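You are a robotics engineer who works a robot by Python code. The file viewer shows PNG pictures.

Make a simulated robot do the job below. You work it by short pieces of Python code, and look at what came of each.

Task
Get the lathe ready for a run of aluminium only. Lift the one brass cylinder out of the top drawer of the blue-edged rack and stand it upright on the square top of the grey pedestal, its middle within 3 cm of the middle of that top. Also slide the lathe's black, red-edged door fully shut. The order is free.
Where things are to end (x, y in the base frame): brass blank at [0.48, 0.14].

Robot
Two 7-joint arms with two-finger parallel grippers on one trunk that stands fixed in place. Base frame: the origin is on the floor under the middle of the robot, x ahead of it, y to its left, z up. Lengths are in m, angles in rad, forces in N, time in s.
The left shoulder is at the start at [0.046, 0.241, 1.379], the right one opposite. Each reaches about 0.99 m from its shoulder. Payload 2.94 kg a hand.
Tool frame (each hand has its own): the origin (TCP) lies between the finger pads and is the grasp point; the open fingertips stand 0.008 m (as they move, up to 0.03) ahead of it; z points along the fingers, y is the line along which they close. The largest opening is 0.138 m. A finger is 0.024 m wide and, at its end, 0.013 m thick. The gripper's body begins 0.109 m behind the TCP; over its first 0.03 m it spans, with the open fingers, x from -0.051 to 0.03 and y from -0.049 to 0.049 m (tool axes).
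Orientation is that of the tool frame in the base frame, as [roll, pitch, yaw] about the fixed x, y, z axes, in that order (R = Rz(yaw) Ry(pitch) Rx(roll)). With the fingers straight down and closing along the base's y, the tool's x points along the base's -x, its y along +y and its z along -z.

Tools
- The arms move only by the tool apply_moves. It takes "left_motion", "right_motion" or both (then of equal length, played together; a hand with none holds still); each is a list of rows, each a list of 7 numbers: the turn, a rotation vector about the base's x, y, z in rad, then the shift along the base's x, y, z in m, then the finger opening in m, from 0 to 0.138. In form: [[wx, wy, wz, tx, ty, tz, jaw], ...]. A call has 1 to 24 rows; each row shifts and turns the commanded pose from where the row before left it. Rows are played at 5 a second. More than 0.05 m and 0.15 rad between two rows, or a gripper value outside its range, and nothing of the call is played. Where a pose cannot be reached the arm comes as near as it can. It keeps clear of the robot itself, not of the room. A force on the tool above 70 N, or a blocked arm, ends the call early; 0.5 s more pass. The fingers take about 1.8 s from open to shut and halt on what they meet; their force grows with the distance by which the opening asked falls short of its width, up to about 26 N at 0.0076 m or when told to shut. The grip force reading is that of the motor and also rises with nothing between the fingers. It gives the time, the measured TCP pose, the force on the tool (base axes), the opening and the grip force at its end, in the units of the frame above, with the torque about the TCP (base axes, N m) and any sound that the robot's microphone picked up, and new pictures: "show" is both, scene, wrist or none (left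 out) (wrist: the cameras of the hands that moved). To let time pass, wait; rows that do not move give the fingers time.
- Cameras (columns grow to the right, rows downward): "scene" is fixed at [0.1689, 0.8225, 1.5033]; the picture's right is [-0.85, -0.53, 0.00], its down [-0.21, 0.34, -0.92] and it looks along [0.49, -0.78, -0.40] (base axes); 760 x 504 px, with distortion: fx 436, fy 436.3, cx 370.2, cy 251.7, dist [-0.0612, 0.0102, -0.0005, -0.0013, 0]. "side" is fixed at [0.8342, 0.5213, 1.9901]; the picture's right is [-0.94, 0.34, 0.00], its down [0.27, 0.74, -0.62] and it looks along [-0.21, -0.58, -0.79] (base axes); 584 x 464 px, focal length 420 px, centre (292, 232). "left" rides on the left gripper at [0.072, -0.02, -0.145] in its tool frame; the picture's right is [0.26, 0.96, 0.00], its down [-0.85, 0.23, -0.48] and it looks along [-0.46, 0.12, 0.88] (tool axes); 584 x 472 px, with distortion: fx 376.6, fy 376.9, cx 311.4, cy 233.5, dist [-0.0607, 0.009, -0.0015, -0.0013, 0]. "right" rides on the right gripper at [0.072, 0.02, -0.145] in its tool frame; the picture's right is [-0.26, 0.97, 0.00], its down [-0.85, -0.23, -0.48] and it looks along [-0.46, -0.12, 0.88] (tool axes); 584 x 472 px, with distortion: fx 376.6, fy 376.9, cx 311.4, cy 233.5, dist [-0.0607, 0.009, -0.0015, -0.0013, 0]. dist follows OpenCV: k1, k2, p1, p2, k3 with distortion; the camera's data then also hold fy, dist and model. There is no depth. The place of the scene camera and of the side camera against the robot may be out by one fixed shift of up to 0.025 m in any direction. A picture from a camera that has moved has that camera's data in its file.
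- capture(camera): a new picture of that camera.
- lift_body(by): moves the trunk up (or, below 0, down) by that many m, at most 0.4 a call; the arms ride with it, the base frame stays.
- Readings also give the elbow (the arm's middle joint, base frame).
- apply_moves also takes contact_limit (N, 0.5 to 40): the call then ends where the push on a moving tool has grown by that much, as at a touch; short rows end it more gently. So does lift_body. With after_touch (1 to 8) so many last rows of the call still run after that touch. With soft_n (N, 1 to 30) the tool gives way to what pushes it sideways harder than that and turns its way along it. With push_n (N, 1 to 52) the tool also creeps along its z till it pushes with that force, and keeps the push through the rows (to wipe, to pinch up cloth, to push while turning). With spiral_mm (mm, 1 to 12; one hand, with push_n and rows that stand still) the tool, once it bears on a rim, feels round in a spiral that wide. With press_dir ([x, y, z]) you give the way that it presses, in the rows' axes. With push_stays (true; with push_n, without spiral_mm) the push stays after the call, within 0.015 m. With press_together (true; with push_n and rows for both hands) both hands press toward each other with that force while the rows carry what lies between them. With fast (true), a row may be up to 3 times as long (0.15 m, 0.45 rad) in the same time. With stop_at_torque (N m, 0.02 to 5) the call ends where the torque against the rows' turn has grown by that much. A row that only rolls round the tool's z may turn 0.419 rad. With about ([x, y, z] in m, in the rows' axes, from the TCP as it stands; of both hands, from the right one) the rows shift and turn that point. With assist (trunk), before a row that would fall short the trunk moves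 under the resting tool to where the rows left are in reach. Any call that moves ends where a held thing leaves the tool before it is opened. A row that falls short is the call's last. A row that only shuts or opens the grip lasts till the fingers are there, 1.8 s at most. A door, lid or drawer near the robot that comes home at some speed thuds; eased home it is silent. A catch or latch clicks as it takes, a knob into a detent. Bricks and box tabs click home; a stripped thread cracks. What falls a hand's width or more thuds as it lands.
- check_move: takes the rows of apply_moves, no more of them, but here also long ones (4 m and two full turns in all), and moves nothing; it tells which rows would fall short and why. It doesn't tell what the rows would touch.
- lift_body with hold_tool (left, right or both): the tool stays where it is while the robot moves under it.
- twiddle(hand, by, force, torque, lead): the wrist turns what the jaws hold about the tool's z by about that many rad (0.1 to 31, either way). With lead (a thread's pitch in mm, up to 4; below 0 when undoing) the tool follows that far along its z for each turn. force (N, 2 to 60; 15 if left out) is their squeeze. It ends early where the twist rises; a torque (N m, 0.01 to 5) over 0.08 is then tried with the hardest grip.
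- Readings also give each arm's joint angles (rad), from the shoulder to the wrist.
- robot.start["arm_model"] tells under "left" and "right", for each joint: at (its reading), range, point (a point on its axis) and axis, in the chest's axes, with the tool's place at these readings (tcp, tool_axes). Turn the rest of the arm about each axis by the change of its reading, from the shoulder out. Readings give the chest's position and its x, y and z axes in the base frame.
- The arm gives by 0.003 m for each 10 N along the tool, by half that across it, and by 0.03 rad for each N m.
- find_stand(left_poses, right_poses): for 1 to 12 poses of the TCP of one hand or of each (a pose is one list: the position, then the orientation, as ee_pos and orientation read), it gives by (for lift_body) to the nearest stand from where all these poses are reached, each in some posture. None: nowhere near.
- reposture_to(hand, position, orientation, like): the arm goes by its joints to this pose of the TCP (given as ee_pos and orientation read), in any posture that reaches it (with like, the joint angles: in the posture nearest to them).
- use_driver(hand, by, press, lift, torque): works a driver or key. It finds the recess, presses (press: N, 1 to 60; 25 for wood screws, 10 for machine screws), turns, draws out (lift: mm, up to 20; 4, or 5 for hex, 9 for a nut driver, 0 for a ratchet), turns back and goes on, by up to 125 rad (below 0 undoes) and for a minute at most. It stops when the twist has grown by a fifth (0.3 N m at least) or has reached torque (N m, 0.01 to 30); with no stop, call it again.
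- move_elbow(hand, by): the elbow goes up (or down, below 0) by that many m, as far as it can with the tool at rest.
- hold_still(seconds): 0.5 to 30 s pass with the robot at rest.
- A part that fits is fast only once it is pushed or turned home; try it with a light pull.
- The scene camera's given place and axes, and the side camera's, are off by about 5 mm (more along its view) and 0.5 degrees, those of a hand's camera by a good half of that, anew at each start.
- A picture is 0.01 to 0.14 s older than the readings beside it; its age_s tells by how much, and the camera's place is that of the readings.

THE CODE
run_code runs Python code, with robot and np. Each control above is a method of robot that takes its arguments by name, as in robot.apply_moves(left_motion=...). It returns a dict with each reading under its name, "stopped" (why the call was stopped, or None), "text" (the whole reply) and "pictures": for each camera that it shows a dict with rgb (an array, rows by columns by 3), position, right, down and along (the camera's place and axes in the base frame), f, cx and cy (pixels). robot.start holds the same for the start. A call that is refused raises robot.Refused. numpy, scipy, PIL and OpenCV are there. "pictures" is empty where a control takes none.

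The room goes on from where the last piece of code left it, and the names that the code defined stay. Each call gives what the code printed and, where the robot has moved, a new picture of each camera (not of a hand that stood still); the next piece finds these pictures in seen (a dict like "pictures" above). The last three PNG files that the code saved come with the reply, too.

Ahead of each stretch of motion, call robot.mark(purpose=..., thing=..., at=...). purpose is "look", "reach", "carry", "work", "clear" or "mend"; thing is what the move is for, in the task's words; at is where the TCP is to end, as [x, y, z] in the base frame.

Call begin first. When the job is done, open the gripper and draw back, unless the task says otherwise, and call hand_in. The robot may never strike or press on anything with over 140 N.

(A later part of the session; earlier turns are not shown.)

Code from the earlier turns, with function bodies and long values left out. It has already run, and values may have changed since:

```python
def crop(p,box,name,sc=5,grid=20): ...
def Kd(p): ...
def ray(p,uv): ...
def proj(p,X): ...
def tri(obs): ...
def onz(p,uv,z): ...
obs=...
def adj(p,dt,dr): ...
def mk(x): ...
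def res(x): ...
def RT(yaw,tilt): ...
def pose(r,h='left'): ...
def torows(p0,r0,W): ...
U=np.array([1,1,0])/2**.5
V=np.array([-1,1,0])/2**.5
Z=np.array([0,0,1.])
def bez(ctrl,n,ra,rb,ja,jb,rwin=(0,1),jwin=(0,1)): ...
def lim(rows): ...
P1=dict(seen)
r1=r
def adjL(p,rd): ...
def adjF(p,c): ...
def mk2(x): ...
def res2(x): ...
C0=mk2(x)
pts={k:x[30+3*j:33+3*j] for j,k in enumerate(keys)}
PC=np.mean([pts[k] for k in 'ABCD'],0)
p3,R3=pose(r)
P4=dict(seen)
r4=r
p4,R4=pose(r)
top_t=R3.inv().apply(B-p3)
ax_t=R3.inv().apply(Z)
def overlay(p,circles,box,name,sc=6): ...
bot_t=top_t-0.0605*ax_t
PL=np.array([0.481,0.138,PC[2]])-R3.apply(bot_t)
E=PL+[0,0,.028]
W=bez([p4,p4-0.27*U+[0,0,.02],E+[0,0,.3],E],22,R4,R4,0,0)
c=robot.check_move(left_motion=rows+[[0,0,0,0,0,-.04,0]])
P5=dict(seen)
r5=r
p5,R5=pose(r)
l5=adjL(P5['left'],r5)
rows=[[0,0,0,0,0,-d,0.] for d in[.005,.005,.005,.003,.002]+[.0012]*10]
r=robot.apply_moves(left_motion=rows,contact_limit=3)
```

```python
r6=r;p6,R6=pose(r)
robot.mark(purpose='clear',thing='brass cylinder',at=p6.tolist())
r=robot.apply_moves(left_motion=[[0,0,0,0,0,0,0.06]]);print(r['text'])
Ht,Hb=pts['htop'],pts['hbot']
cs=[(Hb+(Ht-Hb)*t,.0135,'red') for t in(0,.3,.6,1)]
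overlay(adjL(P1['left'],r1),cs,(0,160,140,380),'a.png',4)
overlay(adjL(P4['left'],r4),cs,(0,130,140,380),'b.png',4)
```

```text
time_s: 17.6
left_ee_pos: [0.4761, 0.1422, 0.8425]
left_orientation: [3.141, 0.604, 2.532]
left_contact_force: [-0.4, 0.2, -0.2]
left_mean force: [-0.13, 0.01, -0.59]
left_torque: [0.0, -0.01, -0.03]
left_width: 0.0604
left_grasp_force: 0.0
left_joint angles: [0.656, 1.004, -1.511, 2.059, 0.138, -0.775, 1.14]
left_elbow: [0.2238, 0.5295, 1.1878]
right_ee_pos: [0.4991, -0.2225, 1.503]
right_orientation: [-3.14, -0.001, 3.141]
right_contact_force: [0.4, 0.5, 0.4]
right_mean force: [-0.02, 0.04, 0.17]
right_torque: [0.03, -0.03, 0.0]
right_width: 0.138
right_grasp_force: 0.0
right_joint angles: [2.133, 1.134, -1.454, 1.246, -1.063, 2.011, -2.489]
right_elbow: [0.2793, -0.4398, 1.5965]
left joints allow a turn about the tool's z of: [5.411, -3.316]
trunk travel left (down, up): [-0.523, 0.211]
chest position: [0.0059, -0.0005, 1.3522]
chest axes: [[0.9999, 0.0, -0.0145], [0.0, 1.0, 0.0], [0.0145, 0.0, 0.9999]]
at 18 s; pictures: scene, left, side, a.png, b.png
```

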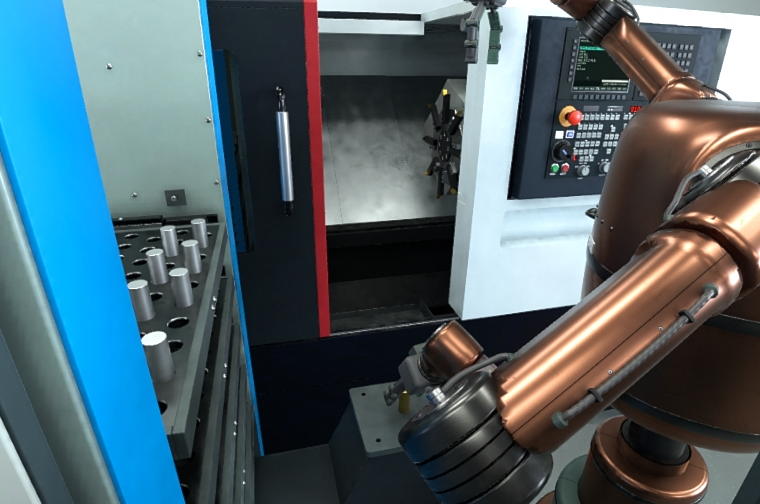

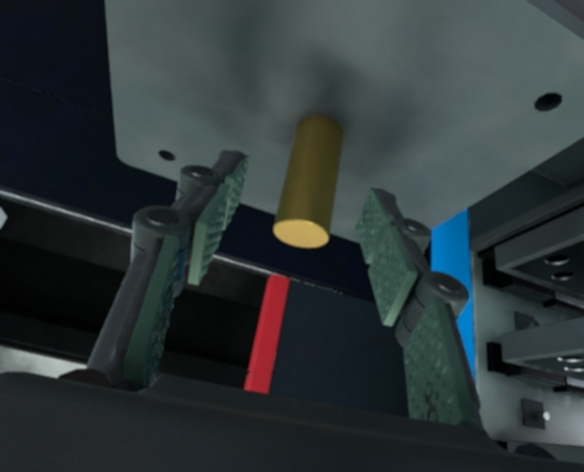

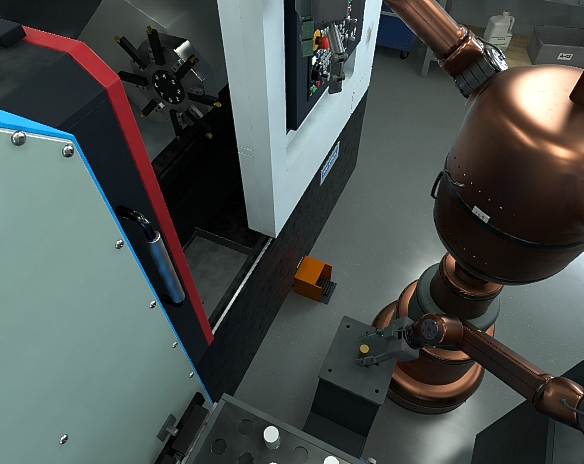

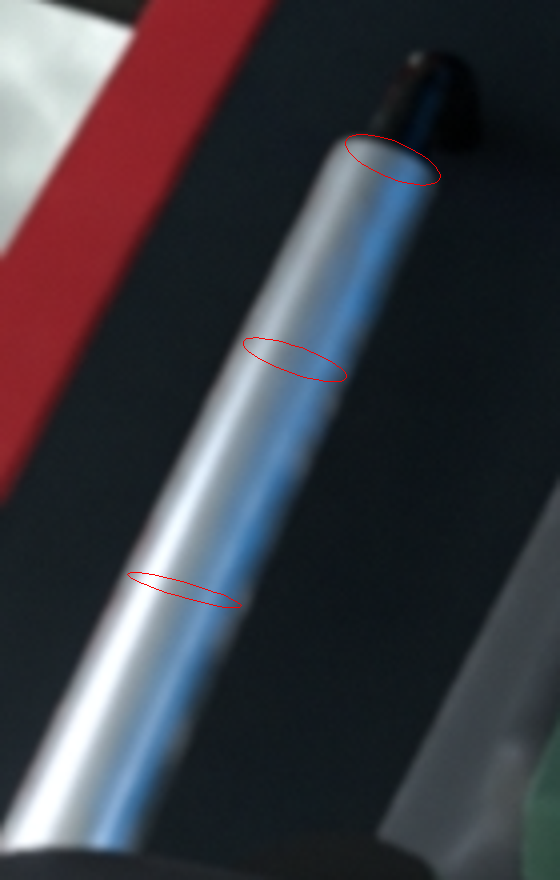

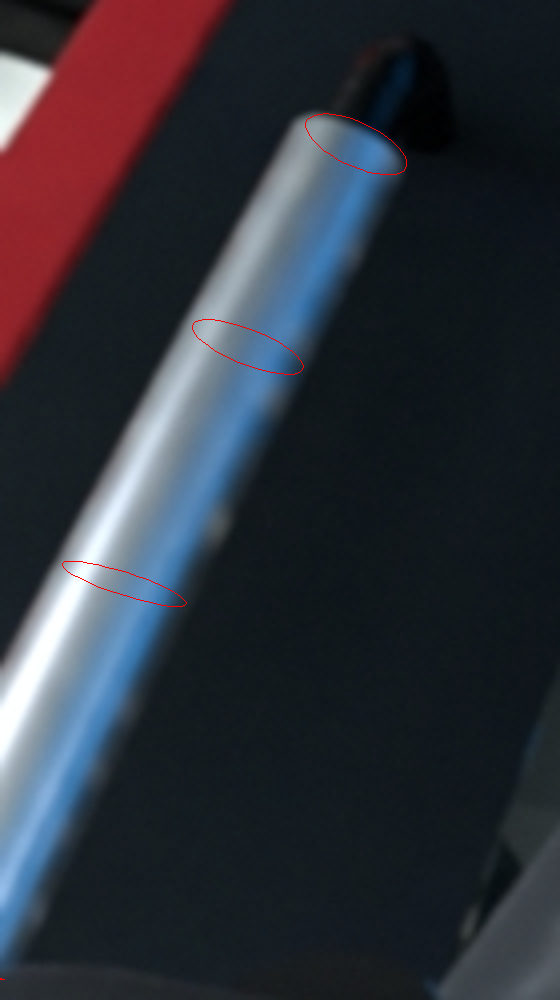

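```python
p7,R7=pose(r)
Rd=RT(-45,60)
HG=np.array([0.9102,-0.0068,1.24])+0.005*V
W=bez([p7,p7+[0,0,.3],HG+0.32*V-0.02*U,HG+0.17*V,HG],24,R7,Rd,.06,.075,rwin=(.12,.8),jwin=(0,.08))
rows=torows(p7,R7,W);print(lim(rows))
print(np.array([[(w[0]-HG)@U,(w[0]-HG)@V,w[0][2]] for w in W]).round(3))
c=robot.check_move(left_motion=rows);print(c['text'])
c2=robot.check_move(left_motion=torows(p7,R7,W[1::2]+[(HG-s*U,Rd,.075) for s in(.1,.2,.3,.4,.47)]+[(HG-.46*U+.1*V,Rd,.075)]));print(c2['text'])
if 'every row is in reach' in c['text'] and 'every row is in reach' in c2['text'] and lim(rows)[1]<.05:
    robot.mark(purpose='reach',thing="lathe's door handle",at=HG.tolist())
    r=robot.apply_moves(left_motion=rows);print(r['text'])
```

```text
(np.float64(0.037), np.float64(0.038))
[[-0.202  0.407  0.847]
 [-0.201  0.407  0.859]
 [-0.201  0.407  0.879]
 [-0.198  0.406  0.905]
 [-0.194  0.404  0.937]
 [-0.188  0.4    0.972]
 [-0.178  0.394  1.008]
 [-0.166  0.385  1.044]
 [-0.151  0.375  1.077]
 [-0.134  0.361  1.109]
 [-0.116  0.344  1.138]
 [-0.096  0.323  1.163]
 [-0.076  0.298  1.185]
 [-0.058  0.27   1.203]
 [-0.041  0.238  1.216]
 [-0.027  0.203  1.226]
 [-0.016  0.167  1.233]
 [-0.009  0.13   1.237]
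 [-0.004  0.095  1.239]
 [-0.002  0.063  1.24 ]
 [-0.     0.036  1.24 ]
 [-0.     0.017  1.24 ]
 [-0.     0.004  1.24 ]
 [ 0.     0.     1.24 ]]
every row is in reach
every row is in reach
time_s: 23.0
left_ee_pos: [0.9063, -0.0035, 1.239]
left_orientation: [-3.129, 1.05, 2.366]
left_contact_force: [-0.4, 0.2, -0.3]
left_torque: [0.0, 0.03, 0.02]
left_width: 0.075
left_grasp_force: 0.1
left_joint angles: [1.522, 0.524, -1.244, 0.906, 1.749, -0.55, -0.209]
left_elbow: [0.4188, 0.2957, 1.3737]
right_ee_pos: [0.4992, -0.2225, 1.503]
right_orientation: [-3.14, -0.001, 3.141]
right_contact_force: [0.2, -0.1, 0.7]
right_torque: [0.03, 0.03, 0.0]
right_width: 0.138
right_grasp_force: 0.1
right_joint angles: [2.136, 1.133, -1.456, 1.243, -1.061, 2.012, -2.491]
right_elbow: [0.2795, -0.4376, 1.5982]
left joints allow a turn about the tool's z of: [2.793, -3.665]
trunk travel left (down, up): [-0.523, 0.211]
chest position: [0.0048, -0.0002, 1.3518]
chest axes: [[0.9999, 0.0, -0.0149], [0.0, 1.0, 0.0001], [0.0149, -0.0001, 0.9999]]
at 23 s; pictures: scene, left, side
```

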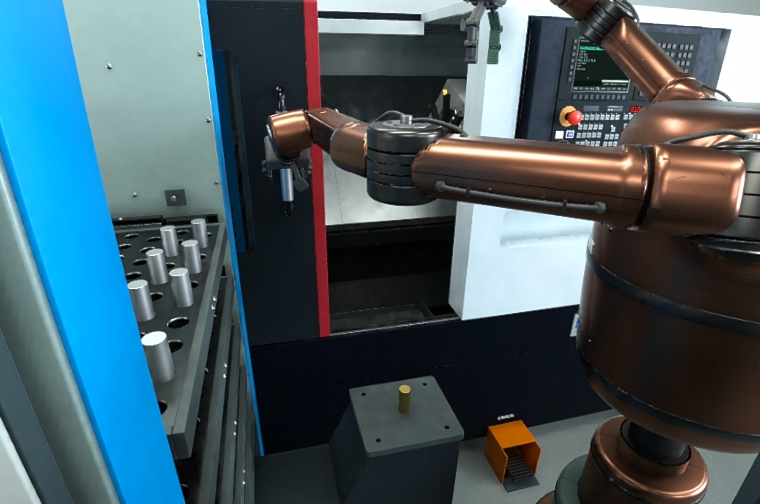

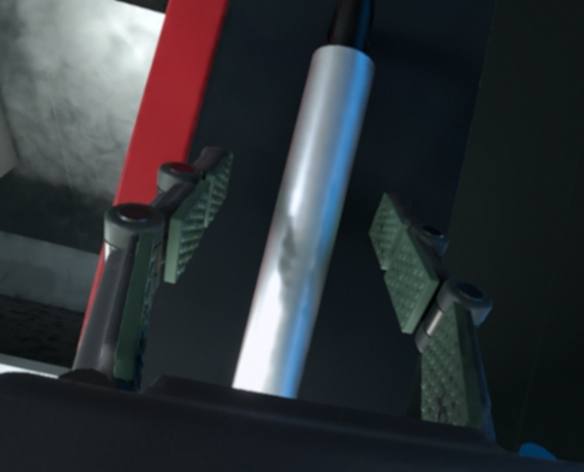

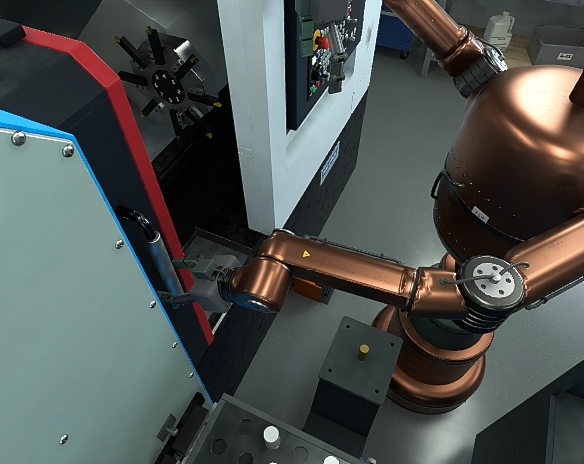

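```python
P8=dict(seen);r8=r;p8,R8=pose(r)
overlay(adjL(P8['left'],r8),[(np.array([0.9102,-0.0068,z]),.014,'red') for z in(1.16,1.2,1.24,1.28)],(180,20,440,420),'a.png',2)
robot.mark(purpose='reach',thing="lathe's door handle",at=p8.tolist())
r=robot.apply_moves(left_motion=[[0,0,0,0,0,0,0.0]]);print(r['text'])
```

```text
time_s: 24.4
left_ee_pos: [0.9078, -0.0018, 1.2386]
left_orientation: [-3.13, 1.051, 2.365]
left_contact_force: [2.9, 1.1, 0.6]
left_mean force: [0.3, 0.25, 0.3]
left_torque: [-0.06, 0.12, 0.15]
left_width: 0.0284
left_grasp_force: 25.7
left_joint angles: [1.522, 0.522, -1.241, 0.901, 1.749, -0.552, -0.213]
left_elbow: [0.4187, 0.2971, 1.3726]
right_ee_pos: [0.4995, -0.2223, 1.5029]
right_orientation: [-3.14, -0.001, 3.141]
right_contact_force: [0.3, -0.3, 0.0]
right_mean force: [-0.13, -0.1, 0.09]
right_torque: [-0.06, 0.02, 0.0]
right_width: 0.138
right_grasp_force: 0.1
right_joint angles: [2.136, 1.133, -1.456, 1.243, -1.061, 2.012, -2.491]
right_elbow: [0.2795, -0.4376, 1.5982]
left joints allow a turn about the tool's z of: [2.793, -3.665]
trunk travel left (down, up): [-0.523, 0.211]
chest position: [0.005, -0.0, 1.3518]
chest axes: [[0.9999, 0.0002, -0.0151], [-0.0002, 1.0, -0.0001], [0.0151, 0.0001, 0.9999]]
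at 24 s; pictures: scene, left, side, a.png
```

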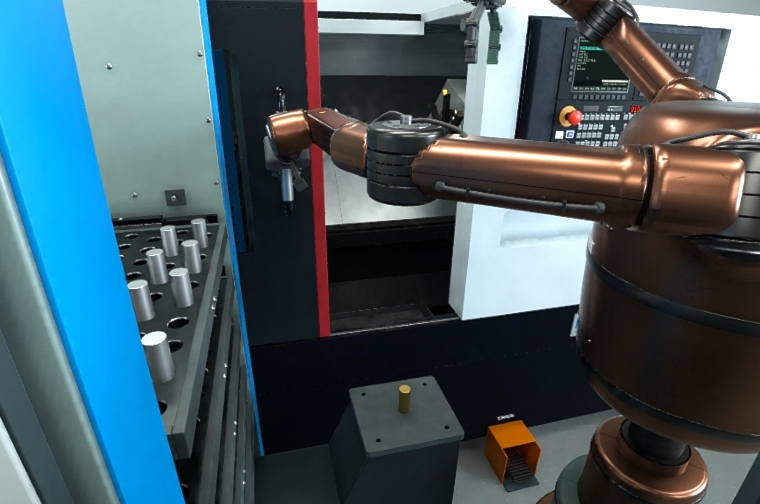

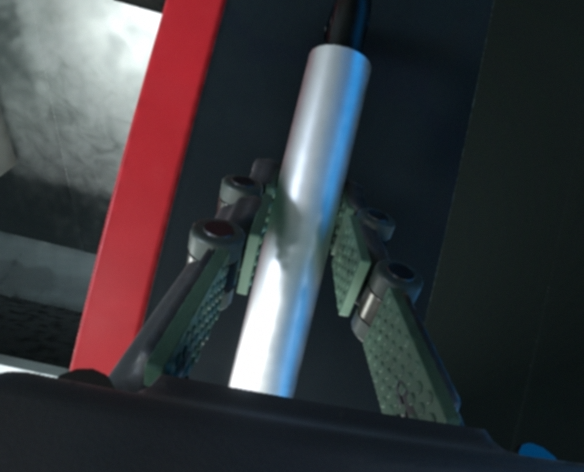

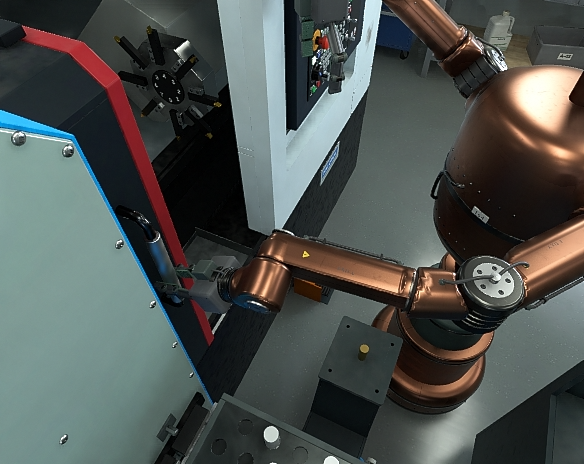

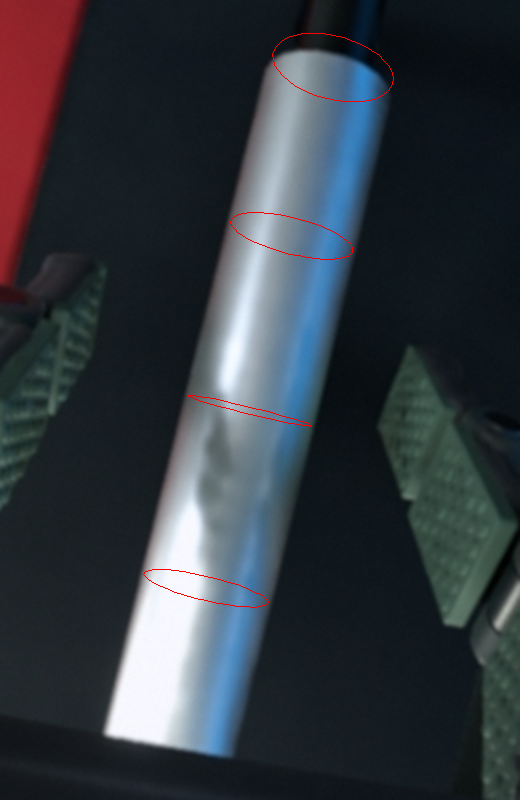

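```python
p9,R9=pose(r)
W=bez([p9,p9-0.425*U],24,R9,R9,0,0)
rows=torows(p9,R9,W);print(lim(rows))
c=robot.check_move(left_motion=rows);print(c['text'])
if 'every row is in reach' in c['text']:
    robot.mark(purpose='work',thing="lathe's door",at=(p9-0.455*U).tolist())
    r=robot.apply_moves(left_motion=rows);print(r['text'])
    d=pose(r)[0]-p9;print(d@U,d@V,d[2])
```

```text
(np.float64(0.0), np.float64(0.023))
every row is in reach
time_s: 29.8
left_ee_pos: [0.6127, -0.295, 1.2392]
left_orientation: [3.136, 1.051, 2.372]
left_contact_force: [8.3, 9.5, 0.9]
left_torque: [0.14, -0.14, 0.27]
left_width: 0.0284
left_grasp_force: 26.5
left_joint angles: [1.513, 0.279, -1.351, 1.669, 0.506, -0.972, 1.269]
left_elbow: [0.4204, 0.2092, 1.3398]
right_ee_pos: [0.4998, -0.2224, 1.5026]
right_orientation: [-3.14, -0.003, 3.141]
right_contact_force: [0.0, 0.6, 0.1]
right_torque: [0.0, 0.03, -0.01]
right_width: 0.138
right_grasp_force: 0.0
right_joint angles: [2.135, 1.133, -1.454, 1.246, -1.063, 2.011, -2.489]
right_elbow: [0.2769, -0.4365, 1.5985]
left joints allow a turn about the tool's z of: [6.283, -2.618]
trunk travel left (down, up): [-0.523, 0.211]
chest position: [0.006, 0.0014, 1.3512]
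chest axes: [[0.9999, 0.0002, -0.0156], [-0.0002, 1.0, -0.0011], [0.0156, 0.0011, 0.9999]]
-0.41599091937204585 0.0013435028842544883 0.000600000000000156
at 30 s; pictures: scene, left, side
```

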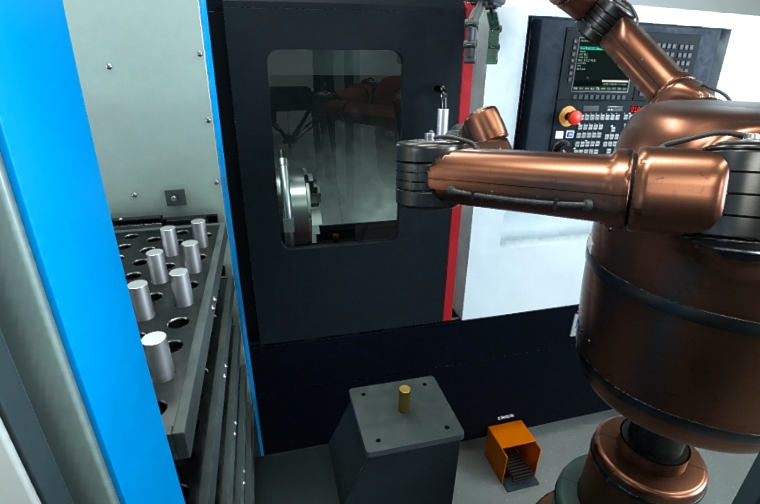

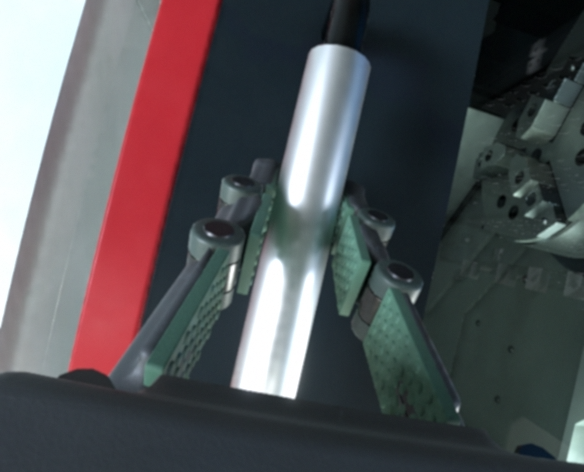

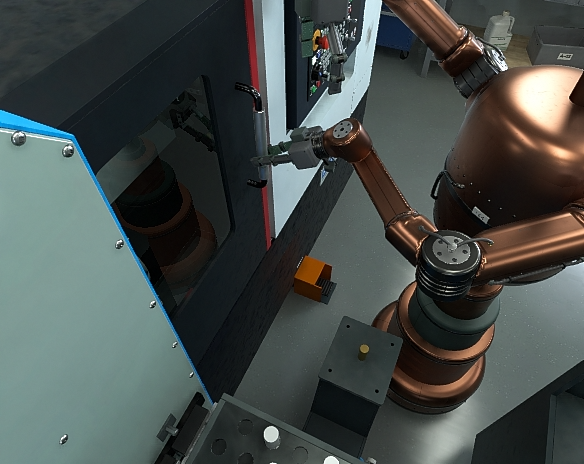

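```python
P10=dict(seen);r10=r;p10,R10=pose(r)
rows=[[0,0,0,*(-s*U).tolist(),0.] for s in[.005]*6+[.003]*10]
c=robot.check_move(left_motion=rows);print(c['text'])
if 'every row is in reach' in c['text']:
    robot.mark(purpose='work',thing="lathe's door",at=(p10-0.04*U).tolist())
    r=robot.apply_moves(left_motion=rows,contact_limit=18);print(r['text'])
    d=pose(r)[0]-p9;print(d@U,d@V,d[2])
```

```text
every row is in reach
time_s: 32.9
left_ee_pos: [0.5889, -0.3201, 1.2391]
left_orientation: [3.133, 1.048, 2.373]
left_contact_force: [2.8, 5.0, 1.0]
left_torque: [0.05, -0.06, 0.43]
left_width: 0.0284
left_grasp_force: 25.9
left_joint angles: [1.529, 0.22, -1.353, 1.663, 0.487, -1.025, 1.307]
left_elbow: [0.4163, 0.1891, 1.3383]
right_ee_pos: [0.4985, -0.2232, 1.5026]
right_orientation: [-3.14, -0.001, 3.139]
right_contact_force: [0.2, -0.5, 0.4]
right_torque: [-0.04, -0.01, -0.01]
right_width: 0.138
right_grasp_force: 0.1
right_joint angles: [2.133, 1.134, -1.454, 1.246, -1.063, 2.011, -2.489]
right_elbow: [0.2784, -0.4398, 1.5991]
left joints allow a turn about the tool's z of: [6.283, -2.443]
trunk travel left (down, up): [-0.522, 0.212]
chest position: [0.0052, 0.0002, 1.3509]
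chest axes: [[0.9999, -0.0015, -0.015], [0.0015, 1.0, -0.0007], [0.015, 0.0007, 0.9999]]
heard: click
stopped in row 13 (left hand): the force on the tool changed by as much as was asked; the commanded pose now lies on the row's line, as far along as the tool got
-0.4505684409720681 0.00042426406871201046 0.000500000000000167
at 33 s; pictures: scene, left, side
```

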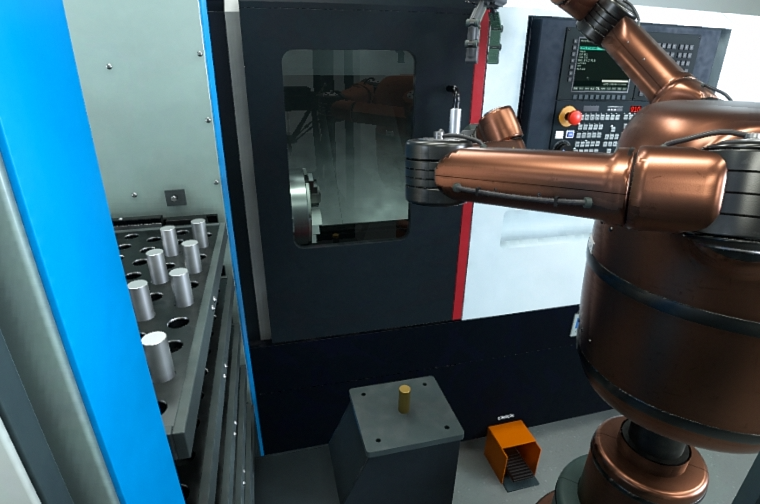

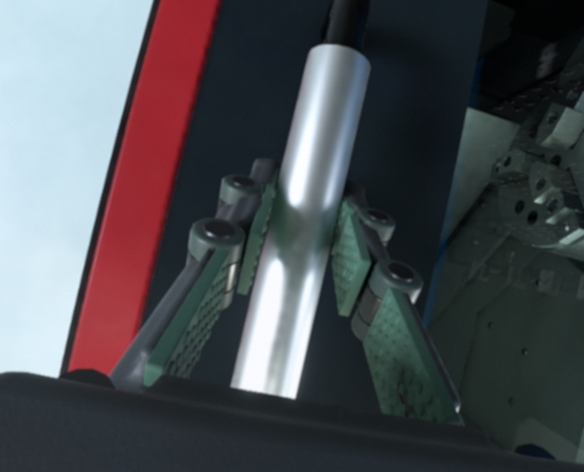

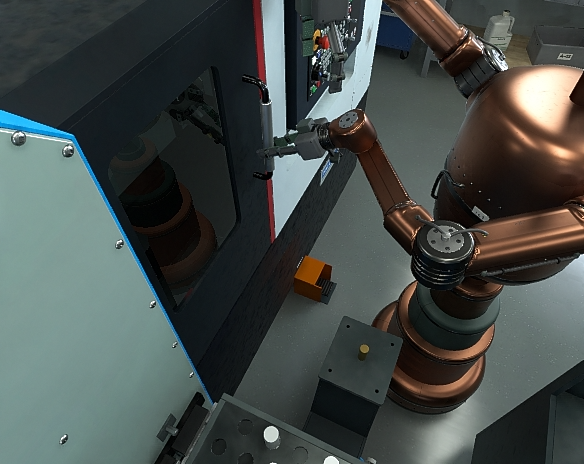

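```python
P11=dict(seen);r11=r;p11,R11=pose(r)
q=dict(P11['left']);q['rgb']=(255*(q['rgb']/255.)**.6).astype(np.uint8)
crop(q,(50,100,200,300),'a.png',5)
crop(P11['scene'],(420,200,510,335),'b.png',7,10)
crop(P11['side'],(235,130,310,255),'c.png',7,10)
l=adjL(P11['left'],r11)
def onv(p,uv,v):
    o,d=ray(p,uv);return o+d*(v-o@V)/(d@V)
row=P11['left']['rgb'][200];print([(i,row[i].tolist()) for i in range(94,118)])
for uu in(101,108,175):print(onv(l,(uu,200),-0.704)@U)
```

```text
[(94, [199, 225, 237]), (95, [201, 227, 239]), (96, [202, 227, 239]), (97, [202, 226, 237]), (98, [193, 214, 225]), (99, [156, 172, 181]), (100, [99, 107, 115]), (101, [51, 52, 58]), (102, [37, 34, 38]), (103, [38, 33, 36]), (104, [38, 29, 32]), (105, [48, 29, 32]), (106, [74, 36, 40]), (107, [112, 50, 57]), (108, [141, 60, 68]), (109, [160, 69, 79]), (110, [167, 71, 81]), (111, [158, 57, 68]), (112, [153, 47, 56]), (113, [154, 44, 53]), (114, [154, 44, 52]), (115, [153, 43, 52]), (116, [152, 41, 51]), (117, [152, 41, 51])]
0.08403353676352766
0.08762485033912694
0.12250220519142298
at 33 s; pictures: a.png, b.png, c.png
```

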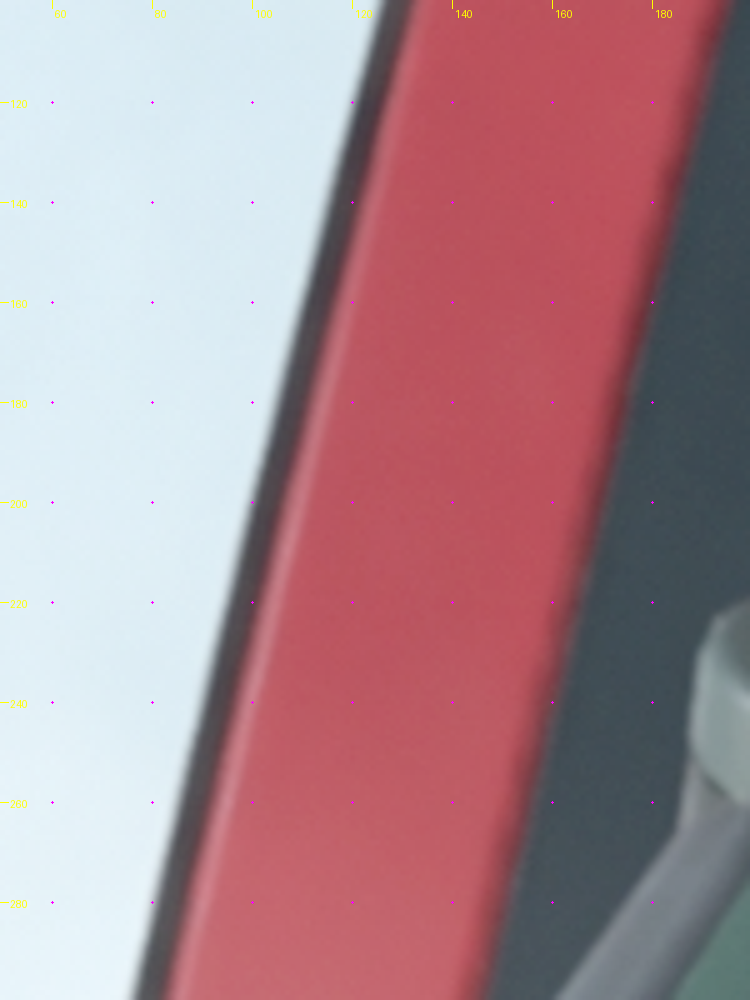

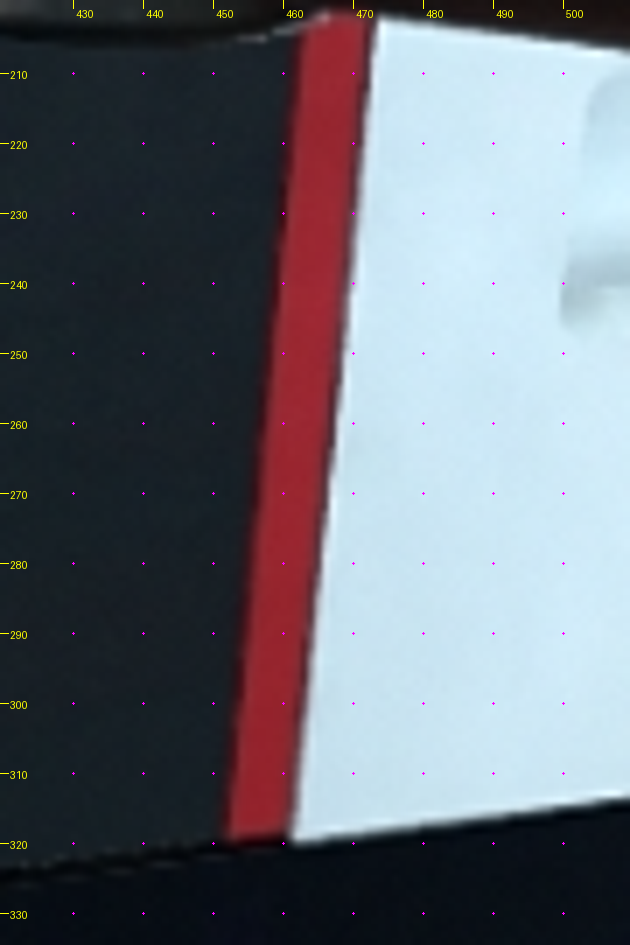

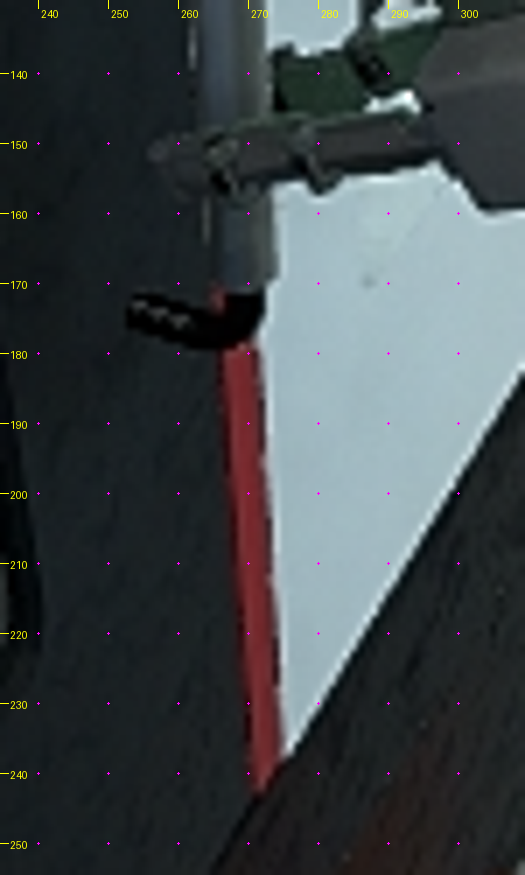

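```python
E=p11+0.12*V
rows=[[0,0,0,0,0,0,.06]]+torows(p11,R11,bez([p11,E],8,R11,R11,.06,.09,jwin=(0,.4)))
c=robot.check_move(left_motion=rows);print(c['text'])
if 'every row is in reach' in c['text']:
    robot.mark(purpose='clear',thing="lathe's door",at=E.tolist())
    r=robot.apply_moves(left_motion=rows);print(r['text'])
```

```text
every row is in reach
time_s: 36.4
left_ee_pos: [0.5014, -0.2387, 1.239]
left_orientation: [-3.136, 1.054, 2.36]
left_contact_force: [0.0, 0.9, -0.4]
left_torque: [0.01, -0.02, 0.0]
left_width: 0.0902
left_grasp_force: 0.0
left_joint angles: [1.431, 0.407, -1.353, 2.108, 0.393, -1.223, 1.398]
left_elbow: [0.4176, 0.2671, 1.3235]
right_ee_pos: [0.4982, -0.2248, 1.5026]
right_orientation: [3.141, -0.001, 3.141]
right_contact_force: [0.2, -0.5, -0.2]
right_torque: [0.01, 0.01, 0.01]
right_width: 0.138
right_grasp_force: 0.1
right_joint angles: [2.131, 1.136, -1.452, 1.251, -1.063, 2.011, -2.487]
right_elbow: [0.2784, -0.4398, 1.5991]
left joints allow a turn about the tool's z of: [6.283, -2.618]
trunk travel left (down, up): [-0.522, 0.212]
chest position: [0.0056, -0.0002, 1.3532]
chest axes: [[0.9999, 0.0, -0.0146], [0.0, 1.0, 0.0003], [0.0146, -0.0003, 0.9999]]
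at 36 s; pictures: scene, left, side
```

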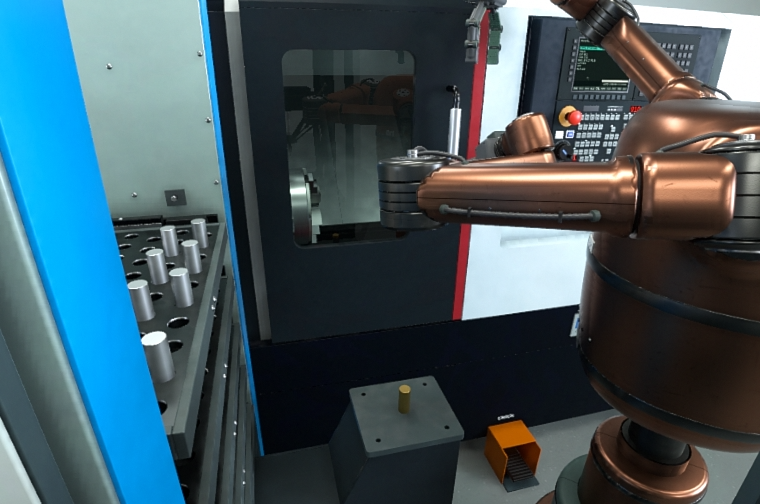

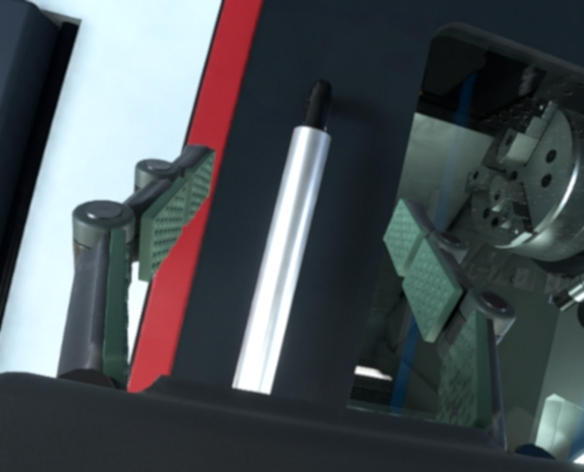

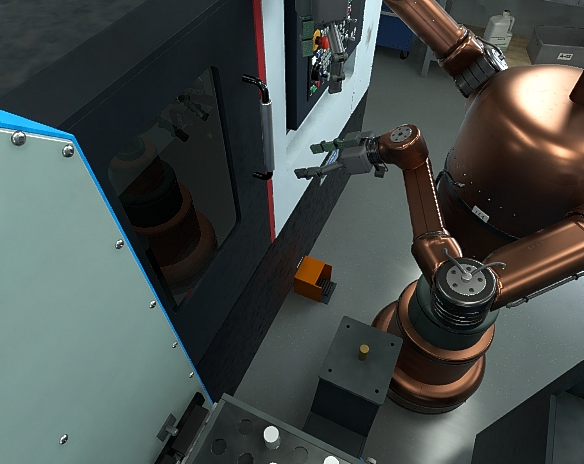

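```python
PF=dict(seen)
print(tri([(C0['scene'],np.array((404.7,388.7))),(C0['side'],np.array((364.5,349)))]),PC)
for P in(P11,PF):print(P['scene']['rgb'][280,454:470,0].tolist())
c=np.array([PC[0],PC[1],PC[2]])
cs=[(c,.03,'lime'),(c,.0125,'red'),(c+.06*Z,.0125,'red')]
overlay(adjF(PF['scene'],'scene'),cs,(340,365,470,465),'a.png',6)
overlay(adjF(PF['side'],'side'),cs,(310,310,410,410),'b.png',6)
```

```text
(array([0.4801, 0.1391, 0.8423]), [array([-0.4,  0.2]), array([ 0.1, -0.3])]) [0.48152325 0.13814897 0.78171263]
[36, 63, 110, 143, 151, 151, 151, 152, 152, 145, 122, 97, 210, 202, 199, 198]
[35, 62, 110, 145, 152, 155, 155, 154, 152, 144, 124, 105, 212, 204, 199, 201]
at 36 s; pictures: a.png, b.png
```

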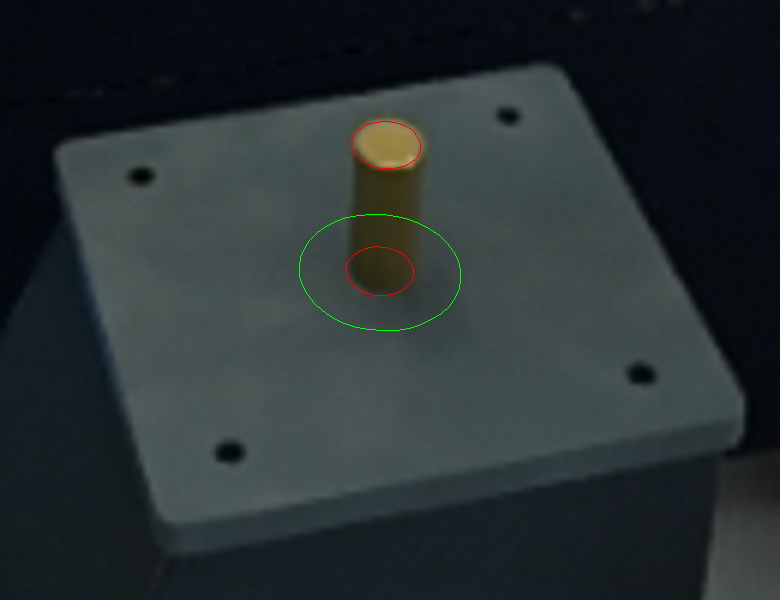

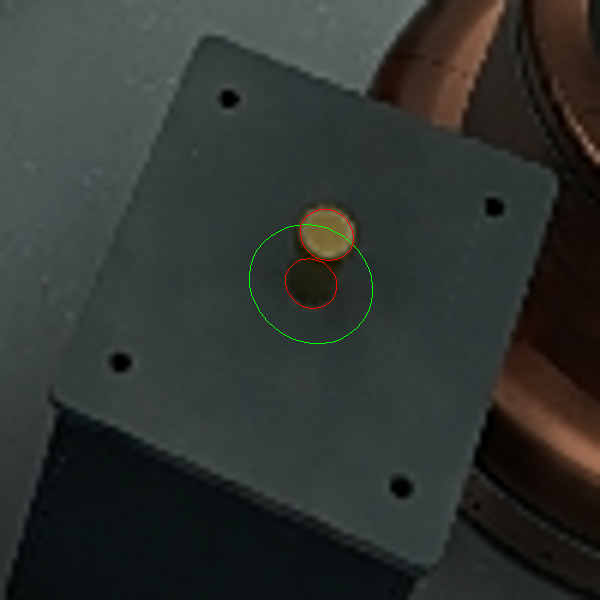

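Request:
hand_in()

```text
Handed in.
```

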